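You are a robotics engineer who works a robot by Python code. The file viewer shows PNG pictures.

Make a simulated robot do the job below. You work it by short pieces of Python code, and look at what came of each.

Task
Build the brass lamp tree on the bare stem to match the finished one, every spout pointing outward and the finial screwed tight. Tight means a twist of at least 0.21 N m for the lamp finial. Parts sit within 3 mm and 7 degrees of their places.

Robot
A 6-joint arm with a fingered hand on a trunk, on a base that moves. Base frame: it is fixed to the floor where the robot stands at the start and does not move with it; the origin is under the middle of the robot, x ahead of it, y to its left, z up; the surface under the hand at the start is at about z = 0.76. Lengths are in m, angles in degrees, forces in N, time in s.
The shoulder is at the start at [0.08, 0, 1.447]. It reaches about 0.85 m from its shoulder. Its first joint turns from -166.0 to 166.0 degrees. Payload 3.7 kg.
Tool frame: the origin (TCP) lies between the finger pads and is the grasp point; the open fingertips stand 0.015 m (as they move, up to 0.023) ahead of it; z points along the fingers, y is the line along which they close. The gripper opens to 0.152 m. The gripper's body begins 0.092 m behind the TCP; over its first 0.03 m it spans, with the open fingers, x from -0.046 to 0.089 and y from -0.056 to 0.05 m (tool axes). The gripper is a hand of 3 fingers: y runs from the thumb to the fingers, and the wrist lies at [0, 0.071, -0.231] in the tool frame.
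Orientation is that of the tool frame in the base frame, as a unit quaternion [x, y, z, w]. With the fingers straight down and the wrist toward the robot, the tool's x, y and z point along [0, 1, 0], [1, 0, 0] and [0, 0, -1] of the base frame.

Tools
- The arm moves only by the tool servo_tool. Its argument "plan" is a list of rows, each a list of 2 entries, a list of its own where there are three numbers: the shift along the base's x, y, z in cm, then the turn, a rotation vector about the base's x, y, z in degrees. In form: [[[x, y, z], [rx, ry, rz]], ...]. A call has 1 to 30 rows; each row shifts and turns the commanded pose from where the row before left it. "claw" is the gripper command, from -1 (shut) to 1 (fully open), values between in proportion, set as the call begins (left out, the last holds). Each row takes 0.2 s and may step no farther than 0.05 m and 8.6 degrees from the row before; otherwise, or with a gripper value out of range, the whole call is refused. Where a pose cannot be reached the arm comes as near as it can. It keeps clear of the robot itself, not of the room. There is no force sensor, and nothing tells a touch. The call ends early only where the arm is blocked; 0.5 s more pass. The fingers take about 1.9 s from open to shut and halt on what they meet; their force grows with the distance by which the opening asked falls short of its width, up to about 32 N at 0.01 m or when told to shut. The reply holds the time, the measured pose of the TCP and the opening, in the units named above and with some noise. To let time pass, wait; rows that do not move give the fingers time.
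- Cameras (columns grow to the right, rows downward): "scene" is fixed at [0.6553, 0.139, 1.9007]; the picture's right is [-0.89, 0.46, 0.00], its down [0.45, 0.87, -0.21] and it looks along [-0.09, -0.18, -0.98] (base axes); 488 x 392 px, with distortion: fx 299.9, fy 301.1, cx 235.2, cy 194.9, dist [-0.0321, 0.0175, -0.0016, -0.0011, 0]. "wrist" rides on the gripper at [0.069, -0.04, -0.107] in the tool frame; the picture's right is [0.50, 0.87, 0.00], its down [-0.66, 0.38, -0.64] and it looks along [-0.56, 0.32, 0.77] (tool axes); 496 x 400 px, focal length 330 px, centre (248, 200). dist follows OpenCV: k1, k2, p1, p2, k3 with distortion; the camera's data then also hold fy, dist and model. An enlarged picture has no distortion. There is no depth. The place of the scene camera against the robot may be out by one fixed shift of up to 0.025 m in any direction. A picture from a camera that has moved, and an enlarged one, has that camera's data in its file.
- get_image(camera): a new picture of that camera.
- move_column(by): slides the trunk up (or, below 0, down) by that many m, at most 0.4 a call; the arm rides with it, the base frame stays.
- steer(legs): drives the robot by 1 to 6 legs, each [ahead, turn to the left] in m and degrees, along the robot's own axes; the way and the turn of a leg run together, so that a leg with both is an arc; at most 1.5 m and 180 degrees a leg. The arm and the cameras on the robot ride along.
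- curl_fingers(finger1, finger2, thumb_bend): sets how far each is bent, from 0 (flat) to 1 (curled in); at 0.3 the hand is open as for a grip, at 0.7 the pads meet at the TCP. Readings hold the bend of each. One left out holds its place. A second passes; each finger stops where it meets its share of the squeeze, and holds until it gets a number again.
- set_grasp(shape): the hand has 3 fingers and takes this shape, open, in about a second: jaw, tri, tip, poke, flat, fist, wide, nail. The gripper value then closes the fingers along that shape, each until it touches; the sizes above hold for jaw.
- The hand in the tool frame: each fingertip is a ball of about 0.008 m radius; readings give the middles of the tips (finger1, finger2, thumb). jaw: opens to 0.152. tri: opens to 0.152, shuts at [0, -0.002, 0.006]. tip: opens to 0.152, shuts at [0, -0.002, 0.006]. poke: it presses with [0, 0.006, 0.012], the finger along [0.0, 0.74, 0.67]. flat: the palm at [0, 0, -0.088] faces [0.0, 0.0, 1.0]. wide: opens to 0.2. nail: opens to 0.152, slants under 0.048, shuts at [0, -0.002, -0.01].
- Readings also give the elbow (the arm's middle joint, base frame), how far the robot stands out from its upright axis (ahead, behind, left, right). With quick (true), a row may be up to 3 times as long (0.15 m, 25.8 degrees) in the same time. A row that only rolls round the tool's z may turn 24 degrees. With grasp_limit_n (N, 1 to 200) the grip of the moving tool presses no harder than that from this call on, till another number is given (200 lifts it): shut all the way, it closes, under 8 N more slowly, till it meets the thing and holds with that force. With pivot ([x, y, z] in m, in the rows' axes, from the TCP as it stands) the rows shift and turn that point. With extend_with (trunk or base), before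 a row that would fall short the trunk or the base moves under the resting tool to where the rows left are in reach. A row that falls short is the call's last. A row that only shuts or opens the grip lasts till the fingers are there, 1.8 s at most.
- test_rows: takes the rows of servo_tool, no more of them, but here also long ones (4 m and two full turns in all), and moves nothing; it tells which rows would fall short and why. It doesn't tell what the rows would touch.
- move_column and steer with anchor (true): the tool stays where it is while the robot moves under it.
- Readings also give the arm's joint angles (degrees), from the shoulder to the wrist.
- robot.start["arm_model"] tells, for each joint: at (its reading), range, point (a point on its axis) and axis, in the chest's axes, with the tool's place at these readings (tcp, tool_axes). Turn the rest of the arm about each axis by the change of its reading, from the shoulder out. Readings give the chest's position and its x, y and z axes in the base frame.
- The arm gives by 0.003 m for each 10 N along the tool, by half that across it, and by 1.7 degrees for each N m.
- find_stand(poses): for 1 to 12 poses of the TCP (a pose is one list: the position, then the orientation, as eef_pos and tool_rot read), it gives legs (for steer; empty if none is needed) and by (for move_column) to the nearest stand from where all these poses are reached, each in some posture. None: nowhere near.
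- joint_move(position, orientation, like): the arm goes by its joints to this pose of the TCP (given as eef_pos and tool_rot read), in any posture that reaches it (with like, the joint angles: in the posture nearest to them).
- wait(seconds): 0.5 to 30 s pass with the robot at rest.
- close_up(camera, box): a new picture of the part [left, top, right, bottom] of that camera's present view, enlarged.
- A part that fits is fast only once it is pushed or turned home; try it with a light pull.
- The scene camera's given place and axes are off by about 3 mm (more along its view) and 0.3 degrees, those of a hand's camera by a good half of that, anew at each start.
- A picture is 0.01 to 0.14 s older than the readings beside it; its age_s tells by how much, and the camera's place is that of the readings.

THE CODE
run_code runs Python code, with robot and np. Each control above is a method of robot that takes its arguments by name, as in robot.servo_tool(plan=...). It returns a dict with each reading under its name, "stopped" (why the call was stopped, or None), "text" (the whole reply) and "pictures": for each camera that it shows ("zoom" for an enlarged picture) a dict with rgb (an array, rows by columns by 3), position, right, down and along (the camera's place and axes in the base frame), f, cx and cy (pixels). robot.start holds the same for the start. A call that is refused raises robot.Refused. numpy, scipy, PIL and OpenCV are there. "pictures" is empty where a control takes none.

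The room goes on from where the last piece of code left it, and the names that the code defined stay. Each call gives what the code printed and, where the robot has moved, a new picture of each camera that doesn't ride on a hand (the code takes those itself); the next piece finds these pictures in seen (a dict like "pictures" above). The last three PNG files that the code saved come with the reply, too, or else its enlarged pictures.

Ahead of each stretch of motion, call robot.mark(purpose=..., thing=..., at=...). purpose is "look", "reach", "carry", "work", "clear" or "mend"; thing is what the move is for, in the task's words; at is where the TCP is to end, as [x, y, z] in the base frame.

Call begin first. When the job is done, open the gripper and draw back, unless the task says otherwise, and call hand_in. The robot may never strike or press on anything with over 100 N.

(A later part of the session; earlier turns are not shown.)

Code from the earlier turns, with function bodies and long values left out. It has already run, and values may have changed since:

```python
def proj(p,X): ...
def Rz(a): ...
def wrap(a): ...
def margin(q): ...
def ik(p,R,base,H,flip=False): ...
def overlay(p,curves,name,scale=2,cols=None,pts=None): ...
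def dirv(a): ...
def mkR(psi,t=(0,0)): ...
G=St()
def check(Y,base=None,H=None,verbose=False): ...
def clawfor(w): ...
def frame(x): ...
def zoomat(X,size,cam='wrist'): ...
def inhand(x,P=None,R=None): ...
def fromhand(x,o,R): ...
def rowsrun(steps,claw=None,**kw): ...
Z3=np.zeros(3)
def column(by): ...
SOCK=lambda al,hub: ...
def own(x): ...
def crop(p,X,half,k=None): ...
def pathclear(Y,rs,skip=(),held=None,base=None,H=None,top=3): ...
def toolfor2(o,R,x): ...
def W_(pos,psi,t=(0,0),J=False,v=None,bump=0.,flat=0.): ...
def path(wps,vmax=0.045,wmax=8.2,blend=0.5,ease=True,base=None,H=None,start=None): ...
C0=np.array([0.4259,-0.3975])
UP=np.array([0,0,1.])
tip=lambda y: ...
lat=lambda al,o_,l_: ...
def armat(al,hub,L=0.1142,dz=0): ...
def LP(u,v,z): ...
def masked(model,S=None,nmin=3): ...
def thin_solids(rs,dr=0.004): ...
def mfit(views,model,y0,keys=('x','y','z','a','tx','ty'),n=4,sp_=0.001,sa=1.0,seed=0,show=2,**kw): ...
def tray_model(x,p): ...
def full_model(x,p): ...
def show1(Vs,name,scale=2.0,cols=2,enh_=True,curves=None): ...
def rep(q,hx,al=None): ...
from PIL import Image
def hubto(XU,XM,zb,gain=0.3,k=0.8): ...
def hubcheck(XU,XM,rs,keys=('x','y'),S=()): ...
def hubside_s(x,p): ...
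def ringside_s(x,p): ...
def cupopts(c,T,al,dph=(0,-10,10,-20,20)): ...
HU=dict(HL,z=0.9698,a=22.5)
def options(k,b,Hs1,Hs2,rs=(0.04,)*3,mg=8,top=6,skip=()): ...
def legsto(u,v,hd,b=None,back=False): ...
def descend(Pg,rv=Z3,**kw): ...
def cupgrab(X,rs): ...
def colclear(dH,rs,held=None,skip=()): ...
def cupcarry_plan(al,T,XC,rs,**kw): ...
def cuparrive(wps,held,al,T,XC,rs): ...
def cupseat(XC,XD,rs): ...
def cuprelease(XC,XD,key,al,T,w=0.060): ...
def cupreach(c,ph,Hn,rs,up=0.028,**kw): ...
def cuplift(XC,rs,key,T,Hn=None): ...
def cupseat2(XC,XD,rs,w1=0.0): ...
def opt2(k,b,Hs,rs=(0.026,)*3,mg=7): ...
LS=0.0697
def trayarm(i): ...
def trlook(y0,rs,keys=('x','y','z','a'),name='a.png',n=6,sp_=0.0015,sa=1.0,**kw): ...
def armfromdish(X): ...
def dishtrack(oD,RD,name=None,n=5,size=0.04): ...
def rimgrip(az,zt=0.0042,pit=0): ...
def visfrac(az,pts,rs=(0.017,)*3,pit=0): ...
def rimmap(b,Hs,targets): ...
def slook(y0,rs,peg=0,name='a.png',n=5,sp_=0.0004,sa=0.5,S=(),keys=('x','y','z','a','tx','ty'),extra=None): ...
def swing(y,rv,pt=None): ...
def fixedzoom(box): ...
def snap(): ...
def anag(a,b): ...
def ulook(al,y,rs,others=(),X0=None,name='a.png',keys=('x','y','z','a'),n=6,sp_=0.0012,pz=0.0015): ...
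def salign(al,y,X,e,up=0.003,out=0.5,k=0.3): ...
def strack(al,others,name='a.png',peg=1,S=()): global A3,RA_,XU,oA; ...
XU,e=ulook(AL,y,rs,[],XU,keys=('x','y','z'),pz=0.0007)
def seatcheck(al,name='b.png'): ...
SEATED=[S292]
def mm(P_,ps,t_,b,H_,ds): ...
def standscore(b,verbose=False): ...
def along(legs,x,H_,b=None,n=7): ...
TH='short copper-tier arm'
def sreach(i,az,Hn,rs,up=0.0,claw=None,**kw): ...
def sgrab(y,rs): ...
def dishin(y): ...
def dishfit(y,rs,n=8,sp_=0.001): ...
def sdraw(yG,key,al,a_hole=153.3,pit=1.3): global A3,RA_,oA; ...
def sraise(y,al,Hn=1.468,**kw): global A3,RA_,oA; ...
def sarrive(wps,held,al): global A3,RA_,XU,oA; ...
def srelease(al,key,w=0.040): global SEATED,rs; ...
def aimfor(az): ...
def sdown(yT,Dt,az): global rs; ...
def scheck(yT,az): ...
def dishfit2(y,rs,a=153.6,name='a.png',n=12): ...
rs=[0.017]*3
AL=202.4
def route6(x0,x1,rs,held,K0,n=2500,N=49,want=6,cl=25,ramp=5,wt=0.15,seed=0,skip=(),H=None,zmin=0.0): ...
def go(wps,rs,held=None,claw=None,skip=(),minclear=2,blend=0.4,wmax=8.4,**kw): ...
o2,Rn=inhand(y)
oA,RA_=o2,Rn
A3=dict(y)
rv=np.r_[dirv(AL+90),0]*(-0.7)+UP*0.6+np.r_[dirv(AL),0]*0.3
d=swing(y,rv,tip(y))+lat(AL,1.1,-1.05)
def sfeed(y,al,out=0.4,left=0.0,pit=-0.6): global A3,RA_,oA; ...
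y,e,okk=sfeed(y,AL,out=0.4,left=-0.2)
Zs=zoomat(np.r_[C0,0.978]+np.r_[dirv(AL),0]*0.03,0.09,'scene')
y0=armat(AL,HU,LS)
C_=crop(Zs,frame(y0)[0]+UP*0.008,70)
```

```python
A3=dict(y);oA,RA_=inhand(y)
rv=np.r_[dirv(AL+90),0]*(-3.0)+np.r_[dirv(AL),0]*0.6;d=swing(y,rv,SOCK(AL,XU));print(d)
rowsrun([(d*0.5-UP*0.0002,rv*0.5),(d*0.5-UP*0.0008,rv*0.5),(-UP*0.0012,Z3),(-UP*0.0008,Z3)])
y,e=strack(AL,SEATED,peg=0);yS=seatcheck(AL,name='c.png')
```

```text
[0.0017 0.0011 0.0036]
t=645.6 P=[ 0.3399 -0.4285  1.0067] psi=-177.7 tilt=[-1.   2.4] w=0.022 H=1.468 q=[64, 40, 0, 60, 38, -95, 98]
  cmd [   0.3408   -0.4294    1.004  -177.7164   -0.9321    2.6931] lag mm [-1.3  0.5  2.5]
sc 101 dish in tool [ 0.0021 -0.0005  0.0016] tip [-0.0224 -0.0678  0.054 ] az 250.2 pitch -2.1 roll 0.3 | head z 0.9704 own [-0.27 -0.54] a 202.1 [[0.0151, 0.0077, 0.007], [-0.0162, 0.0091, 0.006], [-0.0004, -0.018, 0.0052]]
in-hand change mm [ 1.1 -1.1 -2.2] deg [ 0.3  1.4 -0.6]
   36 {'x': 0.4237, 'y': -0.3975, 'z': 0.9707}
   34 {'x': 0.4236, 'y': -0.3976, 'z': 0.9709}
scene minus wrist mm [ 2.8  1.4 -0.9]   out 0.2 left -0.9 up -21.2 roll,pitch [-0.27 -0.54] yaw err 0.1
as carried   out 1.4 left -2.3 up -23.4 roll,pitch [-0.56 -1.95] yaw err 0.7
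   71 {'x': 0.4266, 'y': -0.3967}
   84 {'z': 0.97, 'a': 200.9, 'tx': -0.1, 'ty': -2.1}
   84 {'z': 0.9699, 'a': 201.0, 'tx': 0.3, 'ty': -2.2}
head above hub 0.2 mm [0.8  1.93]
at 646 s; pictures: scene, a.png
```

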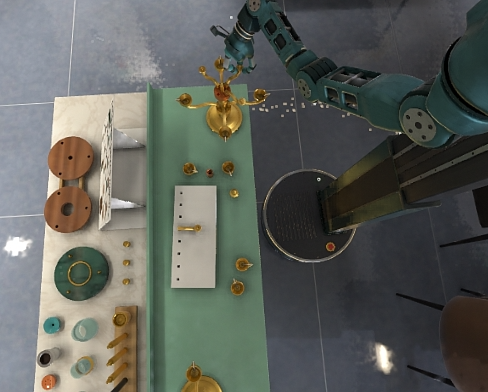

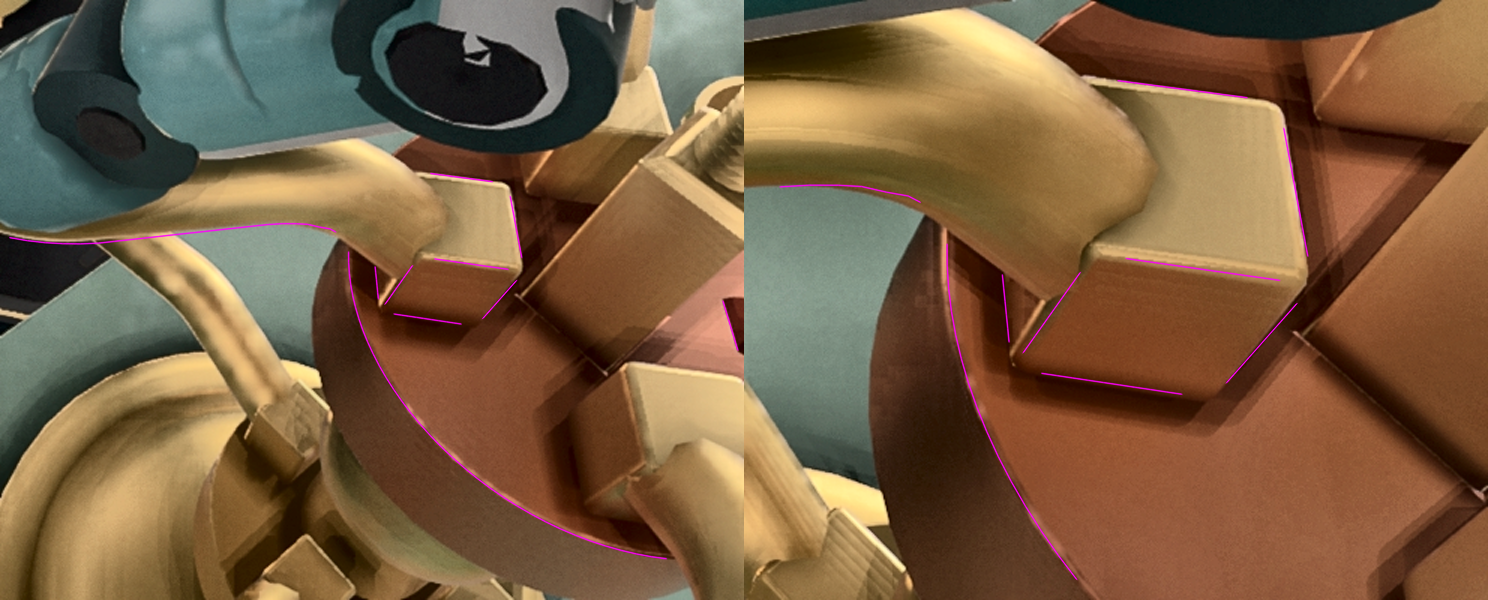

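```python
srelease(AL,'S202')
y0=trayarm(3)
for az in (27,30,33):
    Pn,psn,tn=toolfor2(*rimgrip(az),y0);print(az,[(H_,[round(margin(ik(Pn+UP*d,mkR(psn,tn),G.base,H_))) for d in (0,0.024)]) for H_ in (1.33,1.34,1.35,1.36)],[round(mm(*toolfor2(*rimgrip(a2),armat(22.4,HU,LS)),G.base,1.468,(0,0.036))) for a2 in (az-2,az,az+2)])
Pn,psn,tn=toolfor2(*rimgrip(31),y0);Hn=1.345;dH=Hn-G.H
x0=G.cmd.copy();x0[2]+=0.028;x1=np.r_[Pn+UP*(0.024-dH),G.cmd[3]+wrap(psn-G.cmd[3]),tn];print(x0,x1)
KA=[np.r_[LP(*p),ps,0,0] for p,ps in (((-0.06,0.02,1.06),-175),((0.0,0.14,1.045),-160),((0.07,0.3,1.0),-125))]
w_,c_=route6(x0,x1,rs,None,KA,n=900,N=33,cl=28)
wps=[W_(x0[:3],x0[3],x0[4:],v=0.02)]+w_;Y=path(wps,start=G.cmd,wmax=8.4,blend=0.4);check(Y);pathclear(Y,rs)
```

```text
t=647.0 P=[ 0.3411 -0.4296  1.0044] psi=-177.5 tilt=[-1.   2.5] w=0.0399 H=1.468 q=[64, 40, 0, 60, 38, -95, 98]
tips [[0.0247, 0.0144, 0.0056], [-0.0241, 0.0137, 0.0061], [-0.0002, -0.0274, 0.0058]] bend [0.59, 0.6, 0.59]
   71 {'x': 0.4266, 'y': -0.3967}
   98 {'z': 0.9702, 'a': 201.6, 'tx': -0.5, 'ty': -2.0}
   97 {'z': 0.9702, 'a': 201.6, 'tx': -0.4, 'ty': -2.1}
head above hub 0.4 mm [1.22 1.7 ]
27 [(1.33, [15, 10]), (1.34, [18, 12]), (1.35, [20, 14]), (1.36, [13, 17])] [8, 10, 12]
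30 [(1.33, [15, 9]), (1.34, [17, 11]), (1.35, [16, 14]), (1.36, [7, 16])] [11, 13, 15]
33 [(1.33, [14, 8]), (1.34, [17, 11]), (1.35, [11, 13]), (1.36, [-99, 16])] [14, 16, 18]
[   0.3408   -0.4294    1.032  -177.7164   -0.9321    2.6931] [  0.7174  -0.0243   0.971  -85.4404   0.       0.    ]
route cost -16.7 margin 6.3 clear 45.2 length 0.582 tilt 3 ['u -0.0370 v 0.0000 z 1.0773 psi -175', 'u 0.0110 v 0.1408 z 1.0526 psi -159', 'u 0.0698 v 0.3150 z 1.0068 psi -122']
rows 17 min margin 6.2 end margin 12.3 max joint step 11.6 max tilt 2.8
  clear mm [(4.1, 'S202', 'tht', 1), (34.5, 'stem', 'thm', 1), (38.1, 'hubU', 'thd', 1)]
at 647 s; pictures: scene
```

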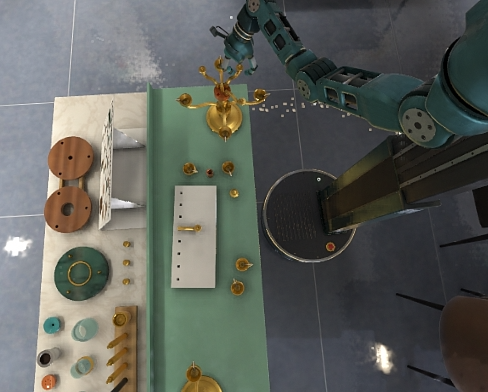

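```python
robot.mark(purpose='reach',thing=TH,at=[float(v) for v in Pn])
go(wps,rs,minclear=1);assert colclear(dH,rs)>4;column(dH)
yT=trlook(y0,rs,n=8,sp_=0.002,name=None)
Dt,yT=dishfit2(yT,rs,a=yT['a']);print('by kinematics',G.P[2]-0.8177)
```

```text
rows 17 min margin 6.2 end margin 12.3 max joint step 11.6 max tilt 2.8
  clear mm [(4.1, 'S202', 'tht', 1), (34.5, 'stem', 'thm', 1), (38.1, 'hubU', 'thd', 1)]
  steps 8.4 0.045
t=651.0 P=[ 0.7172 -0.0226  0.9751] psi=-85.4 tilt=[0.3 0.2] w=0.0399 H=1.468 q=[-1, 44, 0, 43, 38, -103, 70]
  lag mm/deg [0.3 1.7 3.9] [-0.05  0.31  0.22]
  column clear [(19.8, 'arm3', 'f2t', 1)]
t=653.0 P=[ 0.7171 -0.0236  0.8529] psi=-85.5 tilt=[0.3 0.1] w=0.0399 H=1.345 q=[-1, 44, 0, 44, 38, -104, 70]
  lag mm/deg [0.2 0.8 3. ] [-0.06  0.19  0.11]
   114 {'x': 0.7794, 'y': -0.0578, 'z': 0.7874, 'a': 152.1}
   109 {'x': 0.7794, 'y': -0.0578, 'z': 0.7874, 'a': 152.1}
in tool: neck [0.0032 0.0035 0.0456] dish [0.0007 0.0018 0.0316] head [0.0596 0.0393 0.0653] az 32.4 pitch -0.2 roll -0.2 [[0.0239, 0.0141, 0.0061], [-0.0241, 0.0137, 0.0061], [-0.0002, -0.0274, 0.0058]]
   69 {'x': 0.7172, 'y': -0.0257, 'z': 0.8201}
   64 {'x': 0.7172, 'y': -0.0257, 'z': 0.8201}
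   64 {'x': 0.7172, 'y': -0.0257, 'z': 0.8201}
dish in tool [0.     0.0023 0.0328] z 0.8201 own [0.  1.6]
by kinematics 0.03524269963356641
at 653 s; pictures: scene, a.png
```

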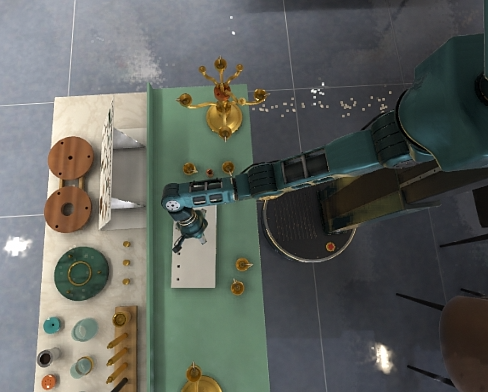

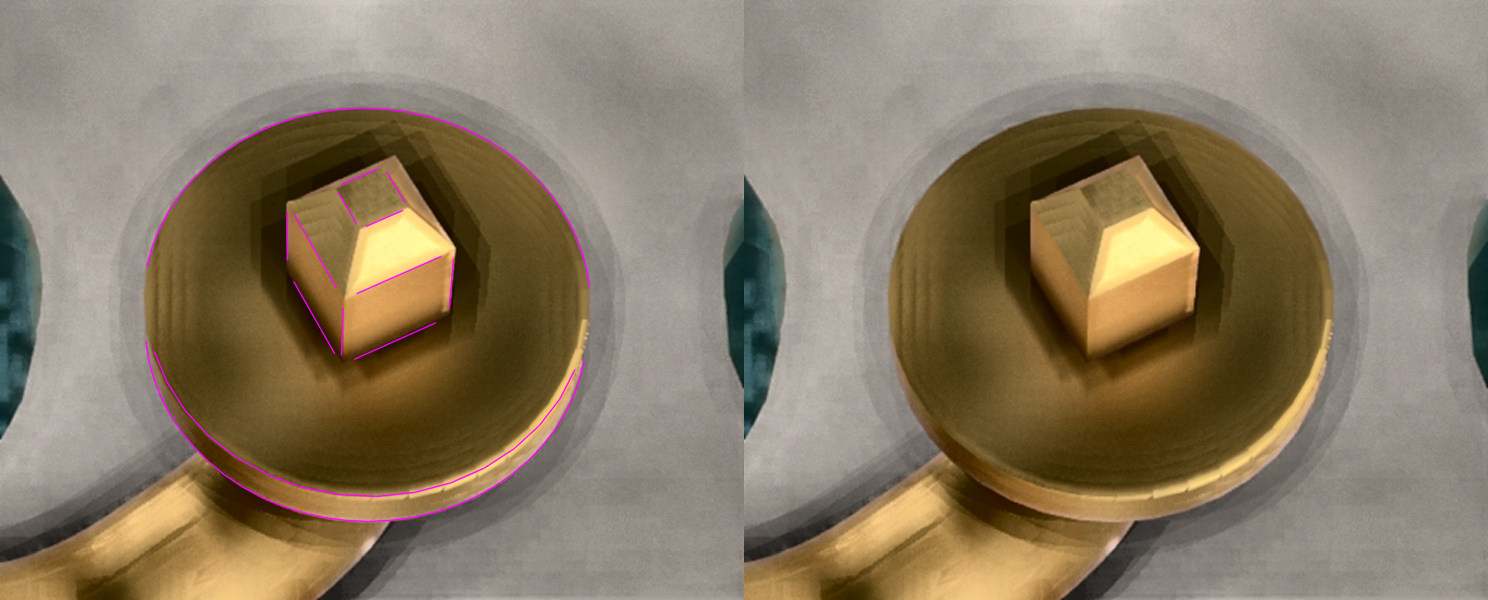

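```python
aim=aimfor(31);descend(G.P+G.R@(Dt-aim),claw=clawfor(0.035));rs=[0.0255]*3
Dt,yT=dishfit2(yT,rs,a=yT['a']);er=Dt-aim;print('off aim',(er*1e3).round(1),'toward head %.1f'%(er[:2]@dirv(31)*1e3),'kin',G.P[2]-0.8177)
```

```text
t=654.4 P=[ 0.7155 -0.0239  0.8244] psi=-85.5 tilt=[0.3 0.2] w=0.0348 H=1.345 q=[-1, 47, 0, 33, 36, -97, 65]
  cmd [  0.7164  -0.0238   0.8236 -85.4886   0.2056   0.1331] lag mm [-0.6 -0.7  1. ]
   61 {'x': 0.7169, 'y': -0.0246, 'z': 0.8181}
   59 {'x': 0.7169, 'y': -0.0246, 'z': 0.8182}
   29 {'x': 0.7172, 'y': -0.0243, 'z': 0.822}
dish in tool [0.0013 0.0008 0.0062] z 0.8181 own [-0.   1.6]
off aim [ 0.4 -1.   1.6] toward head -0.2 kin 0.00668695887044346
at 654 s; pictures: scene, a.png
```

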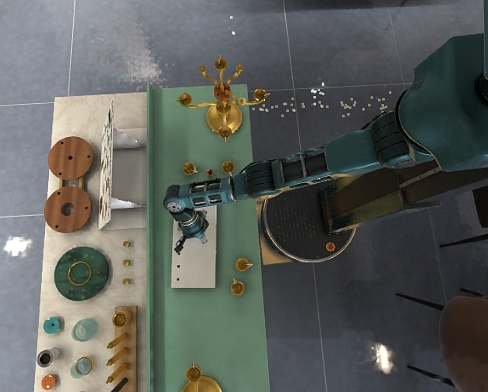

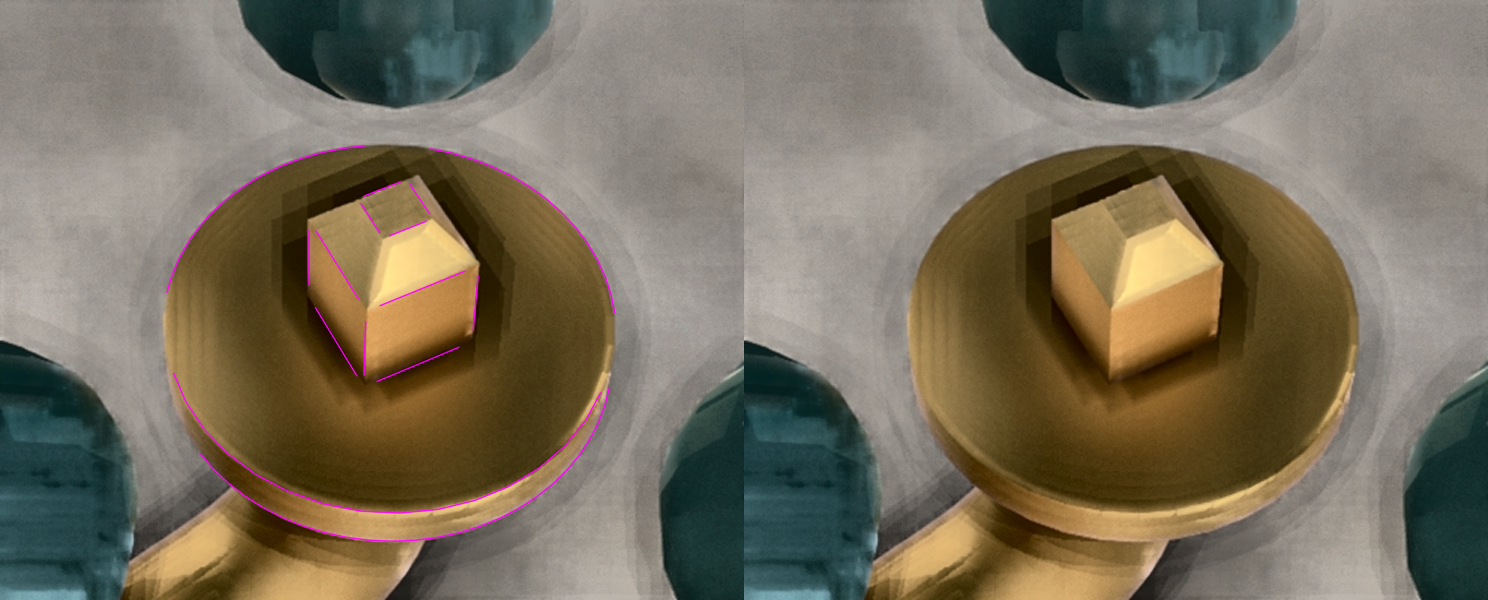

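```python
d=G.R@er-(G.cmd[:3]-G.P)*0.5;print(d)
rowsrun([(d*0.6,Z3),(d*0.4,Z3)])
Dt,yT=dishfit2(yT,rs,a=yT['a'],name=None,n=6);er=Dt-aim;th_=er[:2]@dirv(31);print('off aim',(er*1e3).round(1),'toward head %.1f'%(th_*1e3))
assert -0.0014<er[2]<0.0009 and th_>-0.0011 and np.linalg.norm(er[:2])<0.0025
r=rowsrun([(Z3,Z3)]*5,claw=-1,grasp_limit_n=24);rs=[0.017]*3
yG=slook(yT,rs,sp_=0.001,n=8);print([round(float(np.hypot(*t_[:2])),4) for t_ in r['fingertips']])
```

```text
[-0.0002  0.001  -0.0012]
t=654.9 P=[ 0.7158 -0.0227  0.8228] psi=-85.5 tilt=[0.4 0.2] w=0.0348 H=1.345 q=[-1, 46, 0, 33, 37, -97, 65]
  cmd [  0.7162  -0.0228   0.8224 -85.4886   0.2056   0.1331] lag mm [ 0.  -0.3  0.8]
   55 {'x': 0.7172, 'y': -0.025, 'z': 0.8183}
   53 {'x': 0.7172, 'y': -0.025, 'z': 0.8183}
   53 {'x': 0.7172, 'y': -0.025, 'z': 0.8183}
dish in tool [0.0012 0.0024 0.0045] z 0.8183 own [-0.   1.6]
off aim [ 0.3  0.6 -0.1] toward head 0.5
t=656.8 P=[ 0.7158 -0.0225  0.8231] psi=-85.5 tilt=[0.4 0.2] w=0.022 H=1.345 q=[-1, 46, 0, 33, 37, -97, 65]
  cmd [  0.7162  -0.0228   0.8224 -85.4886   0.2056   0.1331] lag mm [ 0.  -0.1  1.1]
sc 105 dish in tool [0.0015 0.0039 0.0039] tip [0.061  0.0411 0.0582] az 31.8 pitch -0.5 roll -0.2 | head z 0.7854 own [-0.06  0.23] a 152.7 [[0.0168, 0.0102, 0.0058], [-0.0164, 0.0096, 0.0052], [0.0, -0.0149, 0.0053]]
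[0.0197, 0.019, 0.0149]
at 657 s; pictures: scene, a.png
```

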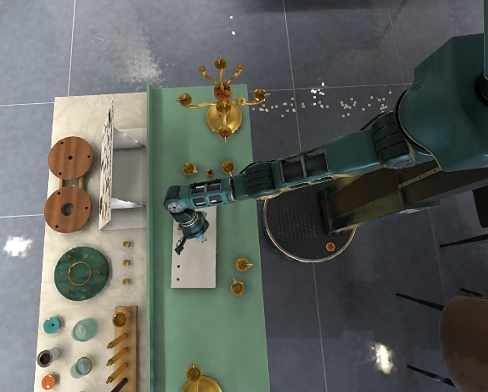

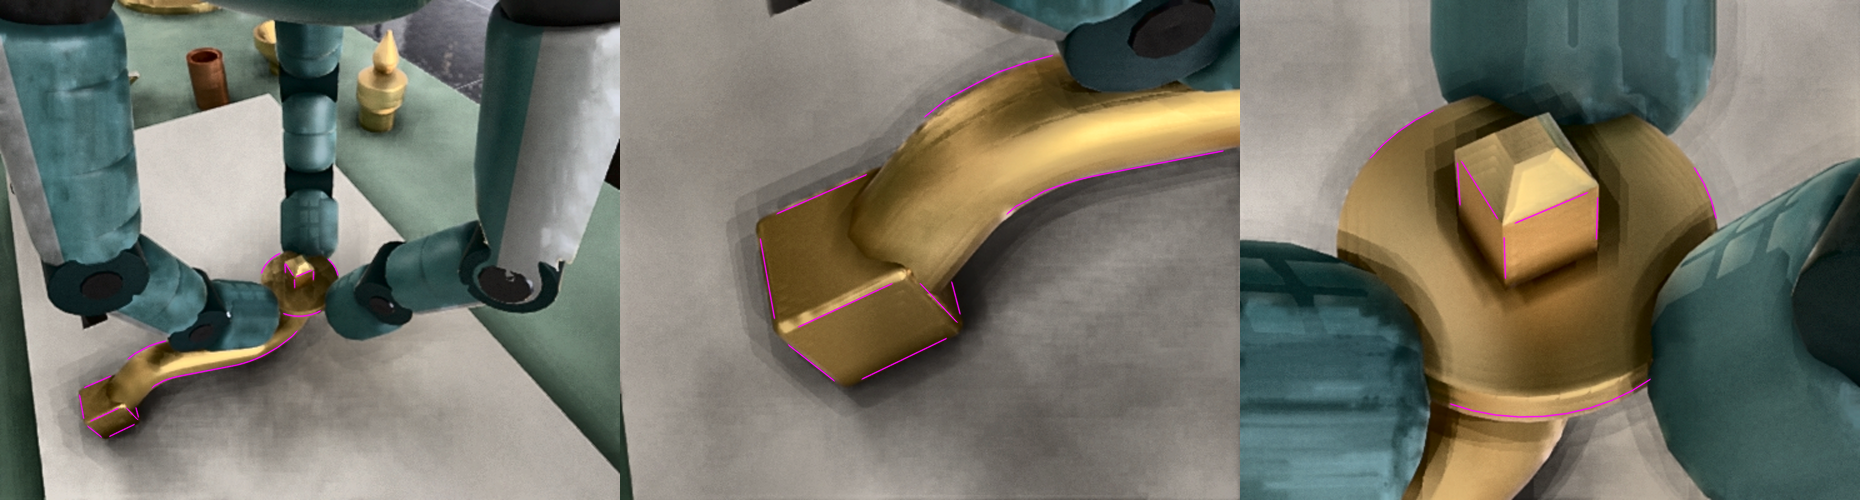

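```python
AL=22.4;y=sdraw(yG,'arm3',AL,pit=1.6)
o2,Rn=inhand(y);assert np.linalg.norm(o2-oA)<0.0042 and y['z']>0.791 and sum(np.hypot(*t_[:2]) for t_ in G.last['fingertips'])>0.049
wps,held=sraise(y,AL,want=7,wt=0.3,kt=0.3,n=900,N=33)
```

```text
t=658.3 P=[ 0.7156 -0.0212  0.833 ] psi=-85.4 tilt=[-0.2 -1. ] w=0.022 H=1.344 q=[-1, 43, 0, 42, 37, -100, 68]
  cmd [  0.7155  -0.0224   0.8324 -85.4872  -0.4593  -1.0655] lag mm [ 0.7  0.9 -0.2]
sc 99 dish in tool [0.0025 0.0035 0.0021] tip [0.0596 0.04   0.0595] az 32.8 pitch 2.0 roll 0.2 | head z 0.7957 own [-0.57 -1.02] a 151.8 [[0.0182, 0.0104, 0.0048], [-0.0155, 0.0088, 0.0044], [0.0, -0.0149, 0.0053]]
in-hand change mm [-0.8 -0.4  1.3] deg [-0.5 -2.5 -1. ]
t=660.5 P=[ 0.7159 -0.0206  0.9577] psi=-85.5 tilt=[-0.2 -0.9] w=0.022 H=1.468 q=[-1, 43, 0, 42, 37, -101, 68]
  lag mm/deg [0.8 1.6 0.8] [0.05 0.21 0.07]
sc 146 dish in tool [0.0016 0.0042 0.0038] tip [0.0594 0.0407 0.0604] az 32.5 pitch 1.3 roll 0.4 | head z 0.9195 own [-0.64 -0.41] a 152.0 [[0.0168, 0.0109, 0.0051], [-0.0155, 0.0088, 0.0044], [0.0, -0.0149, 0.0053]]
in-hand change mm [-0.4  0.5  0.9] deg [-0.1  0.7  0.3]
[ 0.5141 -0.3629  1.0075] -215.06306673840766 [-0.1616  1.3757] [17, 14]
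route margin 10.8 clear 18.9 length 0.406 turn -130 lean share 0.00 ['u 0.1103 v 0.3781 z 0.9970', 'u 0.1013 v 0.2899 z 1.0258', 'u 0.0955 v 0.1999 z 1.0399', 'u 0.0827 v 0.1247 z 1.0421']
rows 17 min margin 10.9 end margin 14.5 max joint step 9.2 max tilt 1.4
  clear mm [(6.4, 'hubU', 'held', 17), (13.6, 'stem', 'held', 17), (19.7, 'S112', 'held', 17)]
  bench (0.13, 'held', 0)
every row is in reach
at 661 s; pictures: scene, a.png
```

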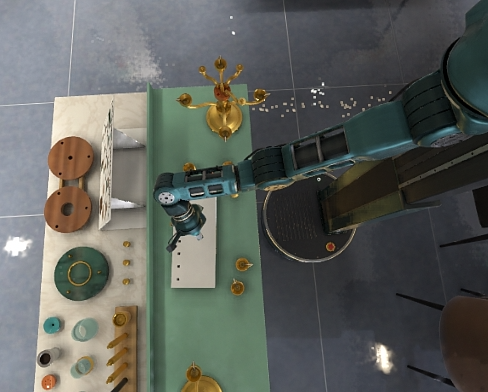

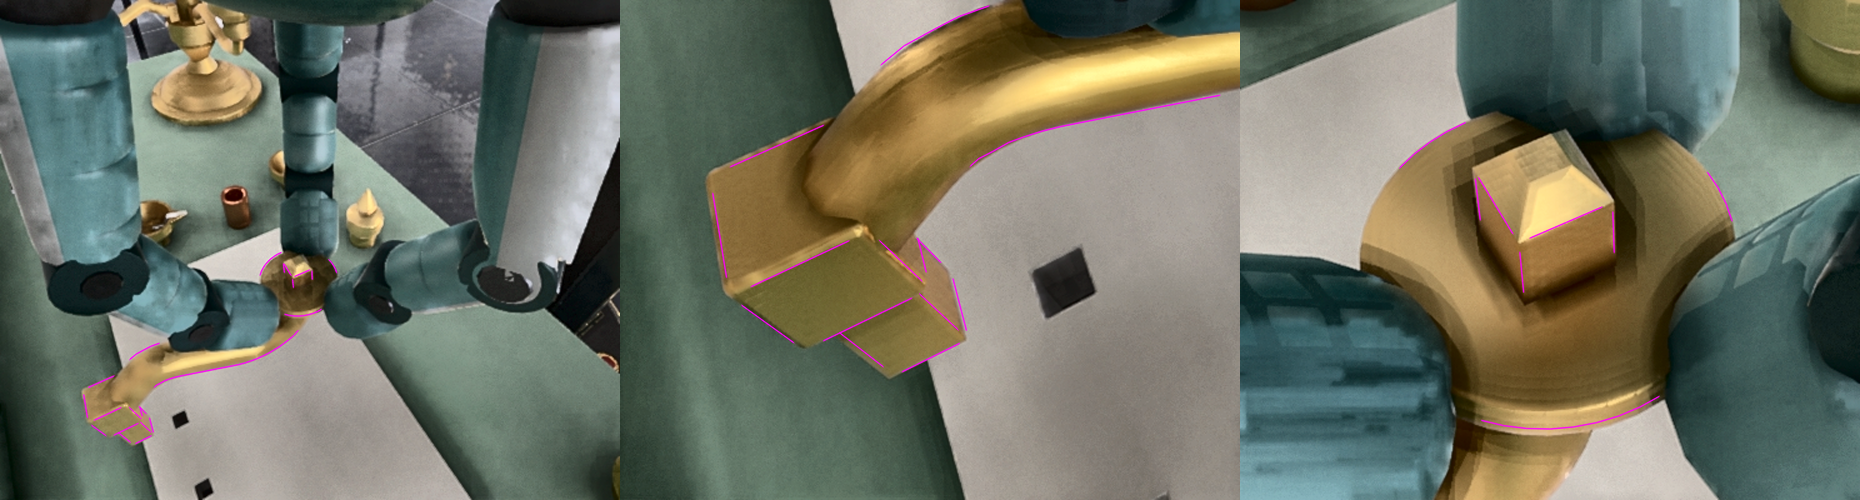

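```python
Y=path(wps,start=G.cmd,wmax=8.4,blend=0.4);c=pathclear(Y[:-2],rs,(),held);assert c[0][0]>12
y,e=sarrive(wps,held,AL)
```

```text
clear mm [(24.0, 'hubU', 'held', 15), (41.7, 'stem', 'held', 15), (43.4, 'S112', 'held', 15)]
rows 17 min margin 10.9 end margin 14.5 max joint step 9.2 max tilt 1.4
  clear mm [(6.4, 'hubU', 'held', 17), (13.6, 'stem', 'held', 17), (19.7, 'S112', 'held', 17)]
  steps 8.4 0.045
t=664.4 P=[ 0.5212 -0.3621  1.0437] psi=-215.0 tilt=[-0.2  1.3] w=0.0221 H=1.468 q=[39, 32, 0, 82, 14, -78, 157]
  lag mm/deg [ 0.2 -1.6 -0.6] [ 0.17 -0.04 -0.12]
sc 139 dish in tool [0.0018 0.0041 0.0034] tip [0.0595 0.0409 0.06  ] az 32.9 pitch 1.3 roll 0.4 | head z 1.0064 own [-0.06  0.01] a 22.2 [[0.0168, 0.0109, 0.0051], [-0.0155, 0.0088, 0.0044], [0.0, -0.0149, 0.0053]]
in-hand change mm [ 0.   0.3 -0.4] deg [-0.   0.  -0.3]
   41 {'x': 0.4248, 'y': -0.3976, 'z': 0.9703, 'a': 22.3}
   40 {'x': 0.425, 'y': -0.3976, 'z': 0.9709, 'a': 21.8}
scene minus wrist mm [ 1.7  1.5 -0.5]   out 8.9 left -1.2 up 15.0 roll,pitch [-0.04 -0.01] yaw err 0.0
at 664 s; pictures: scene, a.png
```

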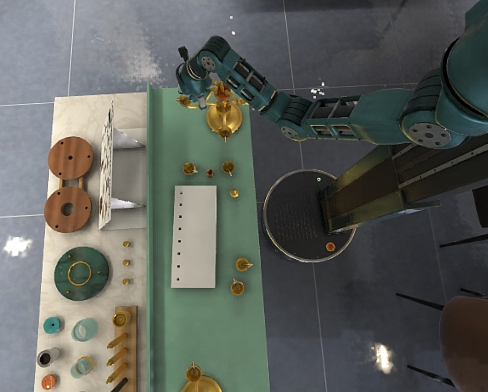

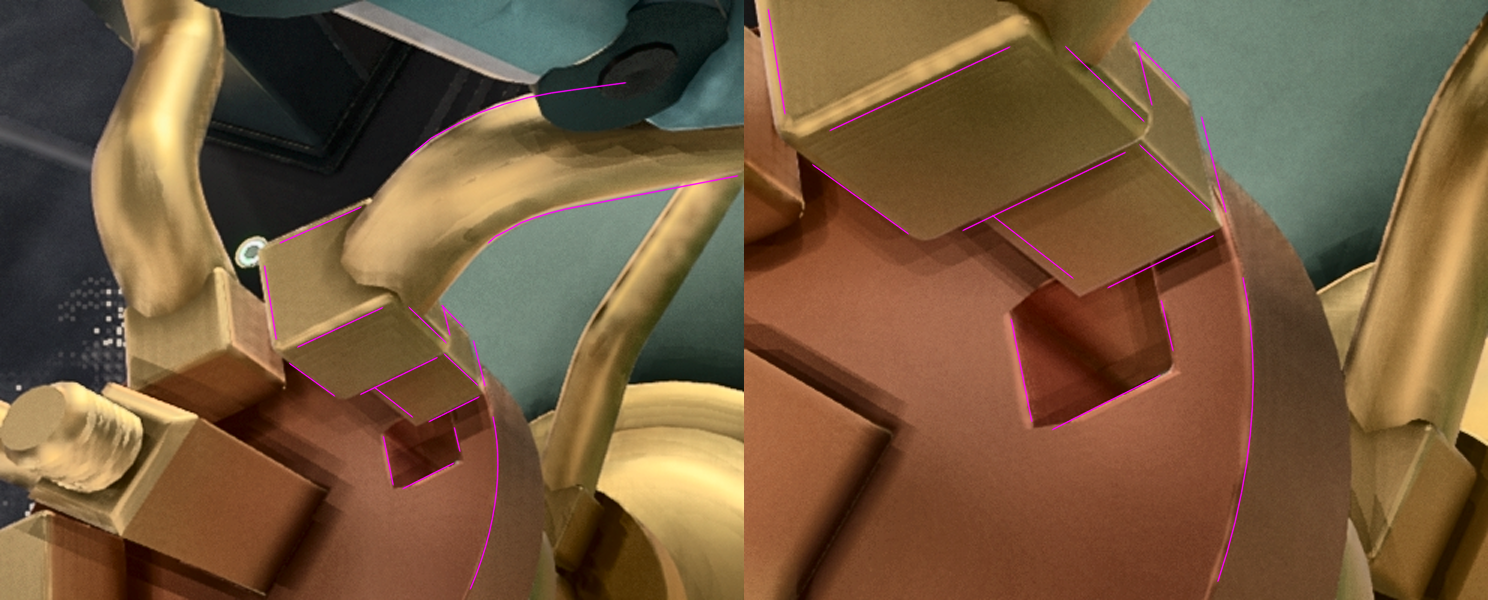

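```python
salign(AL,y,XU,e,up=0.0025,out=1.3)
y,e=strack(AL,SEATED)
Zs=zoomat(np.r_[C0,0.978]+np.r_[dirv(AL),0]*0.03,0.09,'scene');show1([Zs],'b.png',scale=2,cols=1)
```

```text
t=665.7 P=[ 0.5124 -0.3636  1.0331] psi=-215.2 tilt=[0.2 1.1] w=0.0209 H=1.468 q=[40, 31, 0, 81, 15, -77, 156]
  cmd [   0.5133   -0.3631    1.0319 -215.035     0.1628    0.6194] lag mm [-0.6 -0.4  0.3]
sc 143 dish in tool [0.0018 0.004  0.0035] tip [0.0593 0.0416 0.0597] az 32.9 pitch 1.0 roll -0.4 | head z 0.9956 own [ 1.02 -0.01] a 21.8 [[0.0168, 0.0109, 0.0051], [-0.0155, 0.0088, 0.0044], [0.0, -0.0149, 0.0053]]
in-hand change mm [-0.1  0.5 -0.5] deg [ 0.8  0.3 -0.2]
   41 {'x': 0.4237, 'y': -0.3976, 'z': 0.9684}
   38 {'x': 0.4244, 'y': -0.3983, 'z': 0.9707}
scene minus wrist mm [2.8 1.5 1.4]   out 1.2 left 1.7 up 6.2 roll,pitch [ 1.02 -0.01] yaw err -0.5
as carried   out 1.5 left 0.9 up 5.7 roll,pitch [ 0.23 -0.33] yaw err -0.3
at 666 s; pictures: scene, a.png, b.png
```

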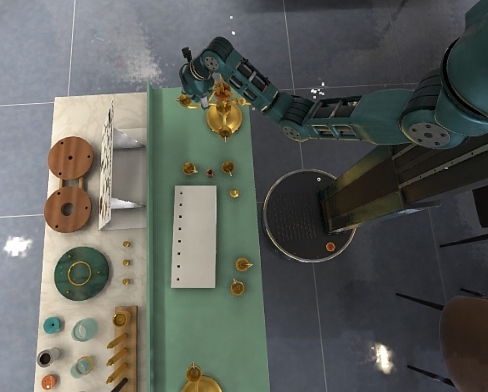

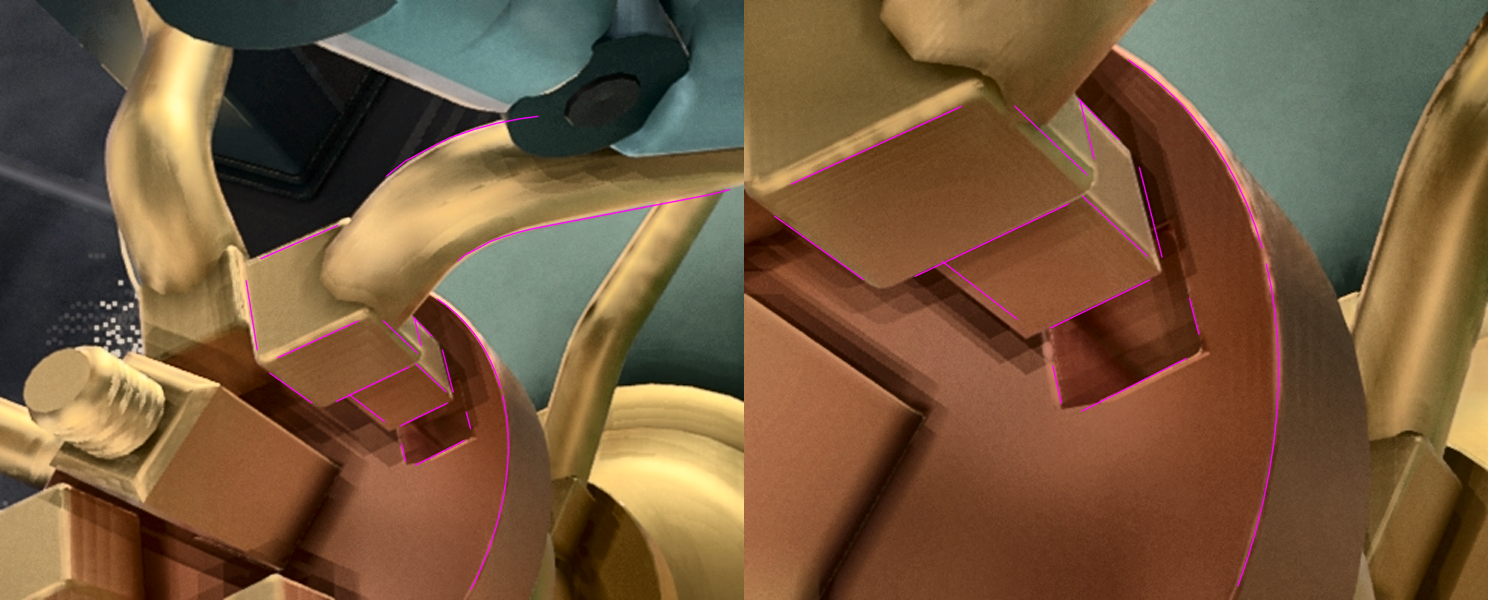

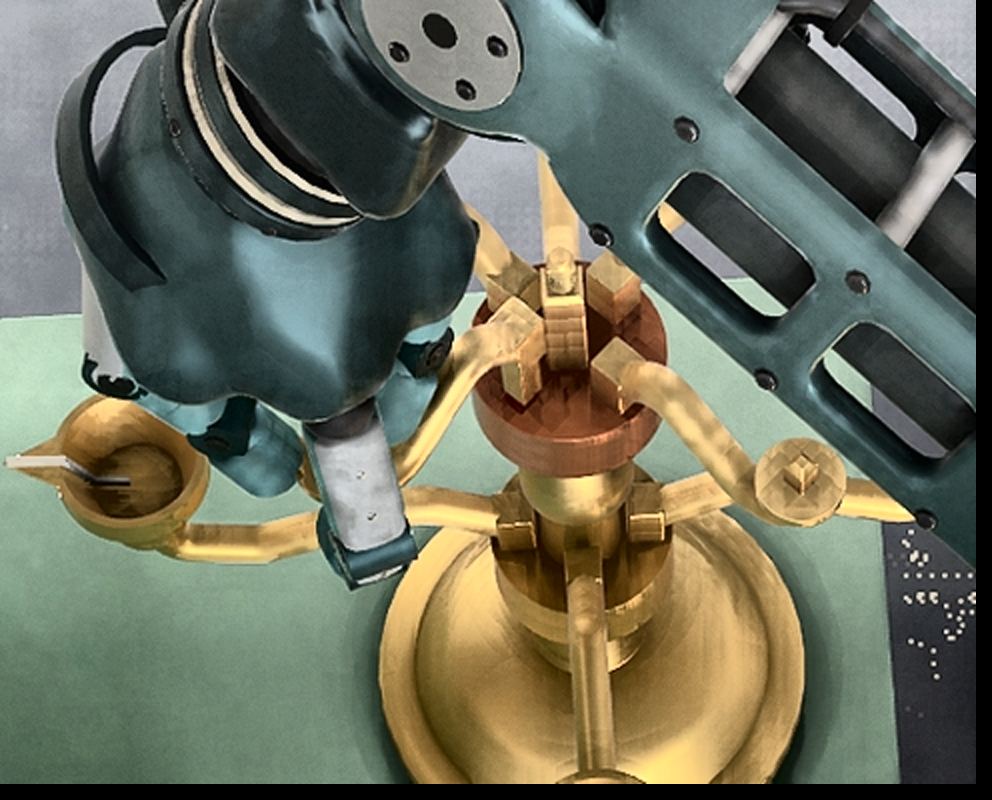

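```python
def cross(y,X,al):
    Zs=zoomat(np.r_[C0,0.978]+np.r_[dirv(al),0]*0.03,0.09,'scene');st=[('b',np.r_[C0,0],Rz(-22.9),np.array([-.007,-.007,0.971]),np.array([.007,.007,1.017]))]
    Xs=dict(HU,x=0.4266,y=-0.3967);dW=np.array([Xs[k]-X[k] for k in 'xyz']);y0=dict(y,x=y['x']+dW[0],y=y['y']+dW[1],z=y['z']+dW[2],peg=1)
    m=masked(full_model,st+thin_solids(rs,0.0))
    yf=mfit([Zs],m,y0,keys=('x','y'),n=8,sp_=0.0008,ks=(6,4,3,2),show=2)
    a=tip(y)-G.W['position'];a/=-a[2];b=tip(yf)-np.array(Zs['position']);b/=-b[2];dd=tip(yf)-tip(y0)
    s=np.linalg.lstsq((a-b)[:2,None],dd[:2],rcond=None)[0][0];res=dd[:2]-(a-b)[:2]*s;print('along sight line mm %.1f'%(s*1e3),'residual',(res*1e3).round(1))
    yc=dict(y0,x=y0['x']+a[0]*s+res[0]/2,y=y0['y']+a[1]*s+res[1]/2,z=y0['z']-s);e=rep(yc,Xs,al)
    u_=proj(Zs,tip(yf)+UP*0.018)[0].astype(int);im=overlay(Zs,m(yf,Zs),None,6)[(u_[1]-50)*6:(u_[1]+50)*6,(u_[0]-50)*6:(u_[0]+50)*6];im2=overlay(Zs,[],None,6)[(u_[1]-50)*6:(u_[1]+50)*6,(u_[0]-50)*6:(u_[0]+50)*6]
    Image.fromarray(np.concatenate([im,im2],1)).save('a.png');return e
ec=cross(y,XU,AL)
```

```text
65 {'x': 0.4456, 'y': -0.3867}
   62 {'x': 0.4455, 'y': -0.3867}
along sight line mm 0.8 residual [-0.3 -0.1]
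   out 0.9 left 2.0 up 5.4 roll,pitch [ 1.02 -0.01] yaw err -0.6
at 666 s; pictures: a.png
```

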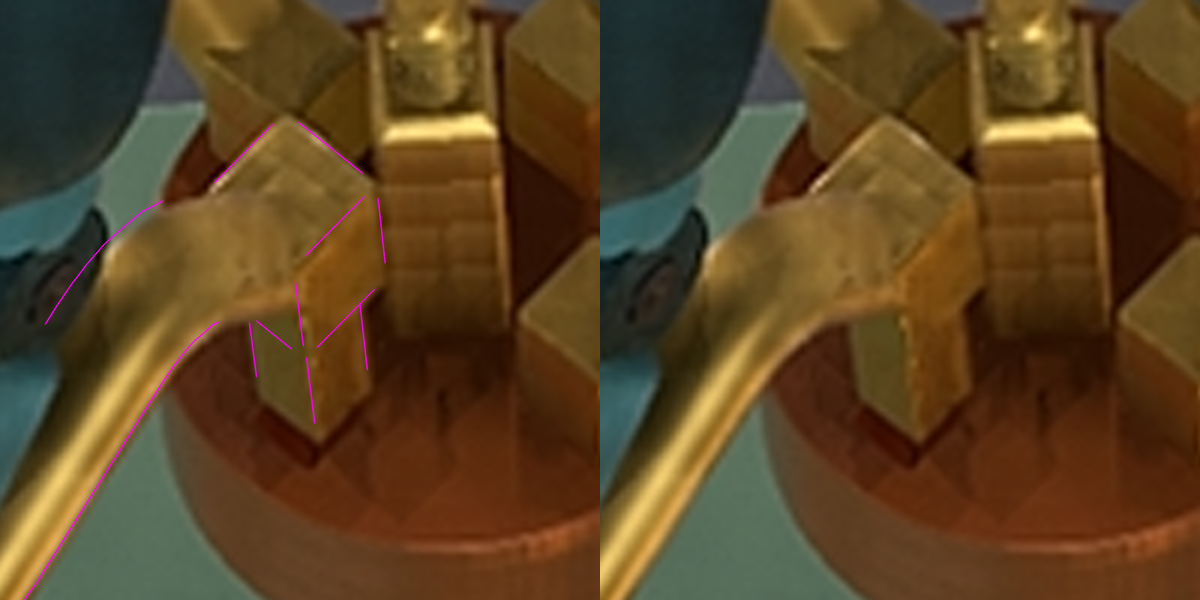

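```python
oA,RA_=inhand(y);A3=dict(y);XU=dict(XU,z=XU['z']+0.0008,x=XU['x']-0.0002,y=XU['y']-0.0004)
robot.mark(purpose='work',thing=TH,at=[float(v) for v in G.cmd[:3]-UP*0.027])
rv=np.r_[dirv(AL+90),0]*(-0.9)+UP*0.4+np.r_[dirv(AL),0]*(-0.6);d=swing(y,rv,tip(y))+lat(AL,-0.3,-1.9)
rowsrun([(d*0.6-UP*0.0012,rv*0.6),(d*0.4-UP*0.0024,rv*0.4),(-UP*0.0027,Z3),(-UP*0.002,Z3)])
y,e=strack(AL,SEATED,name='b.png');ec=cross(y,XU,AL)
```

```text
t=667.0 P=[ 0.5112 -0.3643  1.0251] psi=-214.8 tilt=[ 0.3 -0.2] w=0.0214 H=1.468 q=[41, 31, 0, 81, 17, -75, 155]
  cmd [   0.5124   -0.3642    1.0248 -214.6347   -0.0496   -0.4409] lag mm [-1.4 -0.3  0.1]
sc 133 dish in tool [0.0021 0.0037 0.0032] tip [0.0592 0.0425 0.0591] az 32.8 pitch 0.7 roll -1.9 | head z 0.9866 own [ 2.14 -1.01] a 22.4 [[0.0168, 0.0109, 0.0051], [-0.0155, 0.0088, 0.0044], [0.0, -0.0149, 0.0053]]
in-hand change mm [ 0.1  0.4 -0.6] deg [1.5 0.2 0.1]
   33 {'x': 0.4243, 'y': -0.3976, 'z': 0.9704}
   31 {'x': 0.4234, 'y': -0.3966, 'z': 0.9676}
scene minus wrist mm [ 2.2  1.5 -0.6]   out 0.2 left 1.6 up -4.7 roll,pitch [ 2.14 -1.01] yaw err 0.1
as carried   out 0.6 left 0.8 up -5.4 roll,pitch [ 0.65 -1.26] yaw err -0.0
   65 {'x': 0.4453, 'y': -0.3891}
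   64 {'x': 0.4453, 'y': -0.3891}
along sight line mm -1.0 residual [0.2 0. ]
   out 0.5 left 1.1 up -3.8 roll,pitch [ 2.14 -1.01] yaw err 0.0
at 667 s; pictures: scene, b.png, a.png
```

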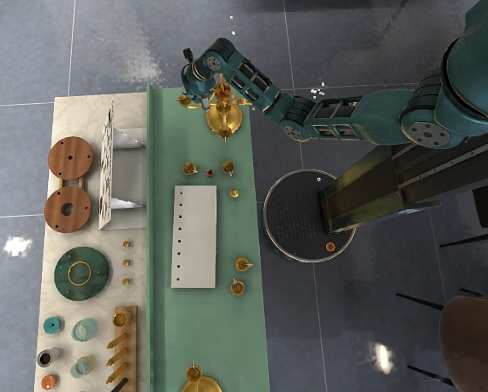

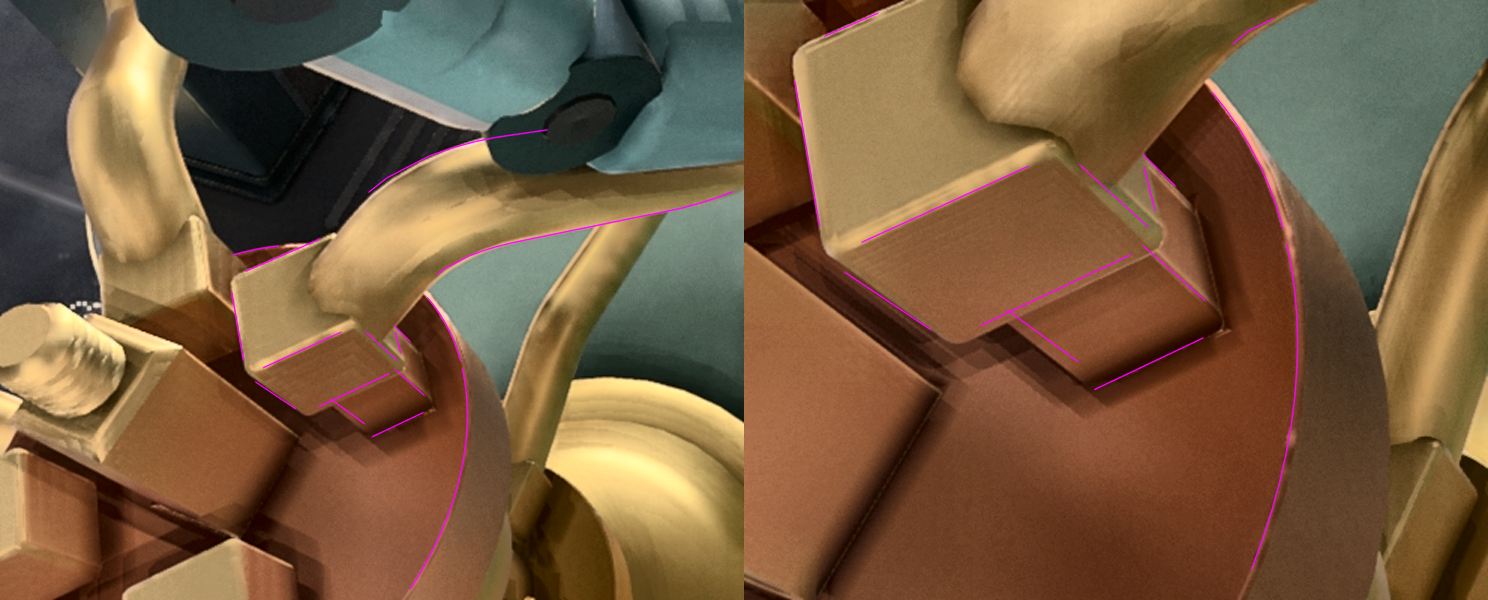

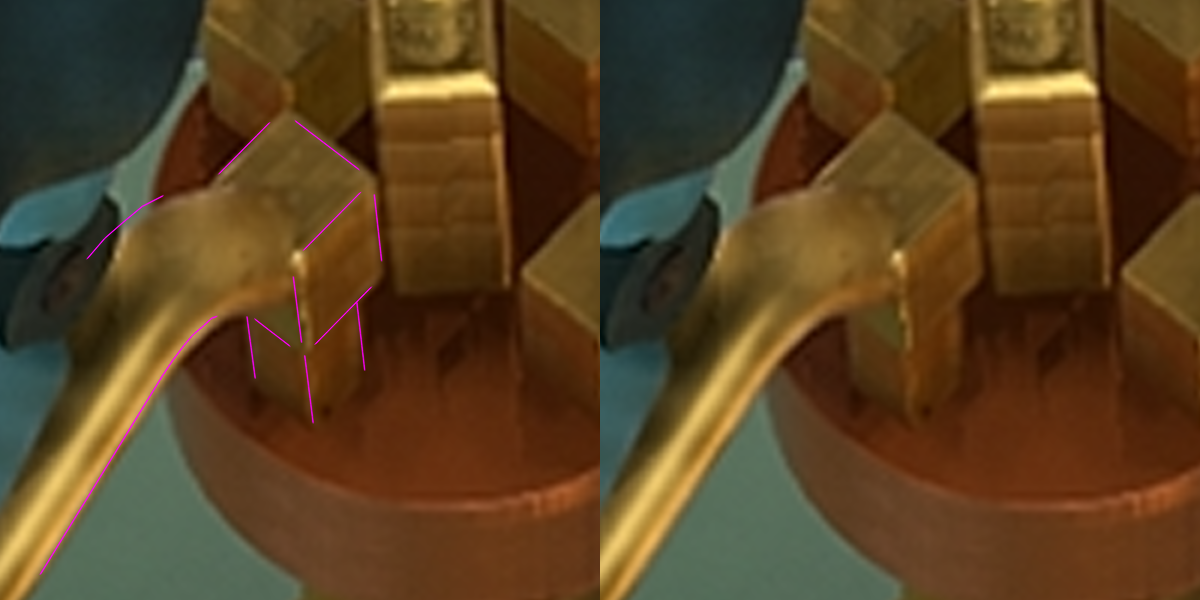

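```python
y=fromhand(A3,oA,RA_)
y,e,okk=sfeed(y,AL,out=0.2,left=-0.2,pit=-0.8);yS=seatcheck(AL,name='c.png')
```

```text
t=668.5 P=[ 0.5122 -0.3651  1.0186] psi=-214.8 tilt=[ 0.1 -0.7] w=0.0214 H=1.468 q=[41, 30, 0, 80, 18, -74, 154]
  cmd [   0.512    -0.3646    1.0178 -214.6362    0.2553   -1.1806] lag mm [-0.2 -0.5  0.6]
sc 113 dish in tool [0.0033 0.0028 0.0009] tip [0.0586 0.041  0.0589] az 34.4 pitch 2.5 roll -0.4 | head z 0.9798 own [ 0.19 -3.22] a 20.8 [[0.0168, 0.0109, 0.0051], [-0.0155, 0.0088, 0.0044], [0.0, -0.0149, 0.0053]]
in-hand change mm [-0.2 -0.3 -0.8] deg [-0.1 -1.5 -1.4]
   38 {'x': 0.4259, 'y': -0.3982, 'z': 0.9707}
   34 {'x': 0.4257, 'y': -0.3979, 'z': 0.97}
scene minus wrist mm [ 0.6  2.1 -0.9]   out 1.3 left 0.3 up -11.9 roll,pitch [ 0.19 -3.22] yaw err -1.5
as carried   out 0.5 left 0.5 up -12.7 roll,pitch [ 0.21 -1.7 ] yaw err -0.1
to go 0.012864192085305587
t=669.8 P=[ 0.5128 -0.3648  1.0075] psi=-214.9 tilt=[ 0.1 -0.6] w=0.0217 H=1.468 q=[41, 30, 0, 78, 18, -72, 154]
  cmd [   0.512    -0.3646    1.005  -214.6362    0.2553   -1.1806] lag mm [0.4 0.  2. ]
sc 114 dish in tool [0.0021 0.0035 0.003 ] tip [0.0594 0.0437 0.0576] az 33.4 pitch -0.3 roll -2.0 | head z 0.9700 own [ 1.94 -0.32] a 21.7 [[0.0168, 0.0109, 0.0051], [-0.0155, 0.0088, 0.0044], [0.0, -0.0149, 0.0053]]
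in-hand change mm [ 0.3  1.5 -1.3] deg [1.7 2.8 0.9]
   26 {'x': 0.4256, 'y': -0.3974, 'z': 0.9704}
   25 {'x': 0.4255, 'y': -0.3972, 'z': 0.9699}
scene minus wrist mm [ 0.9  1.3 -0.6]   out -0.3 left 1.4 up -21.3 roll,pitch [ 1.94 -0.32] yaw err -0.6
as carried   out 1.8 left -0.4 up -22.6 roll,pitch [ 0.27 -3.08] yaw err -1.6
   30 {'x': 0.4262, 'y': -0.3968}
   55 {'z': 0.9706, 'a': 21.4, 'tx': 0.6, 'ty': 0.9}
   55 {'z': 0.9707, 'a': 21.4, 'tx': 0.4, 'ty': 1.1}
head above hub 0.8 mm [0.95 0.64]
at 670 s; pictures: scene, b.png, a.png
```

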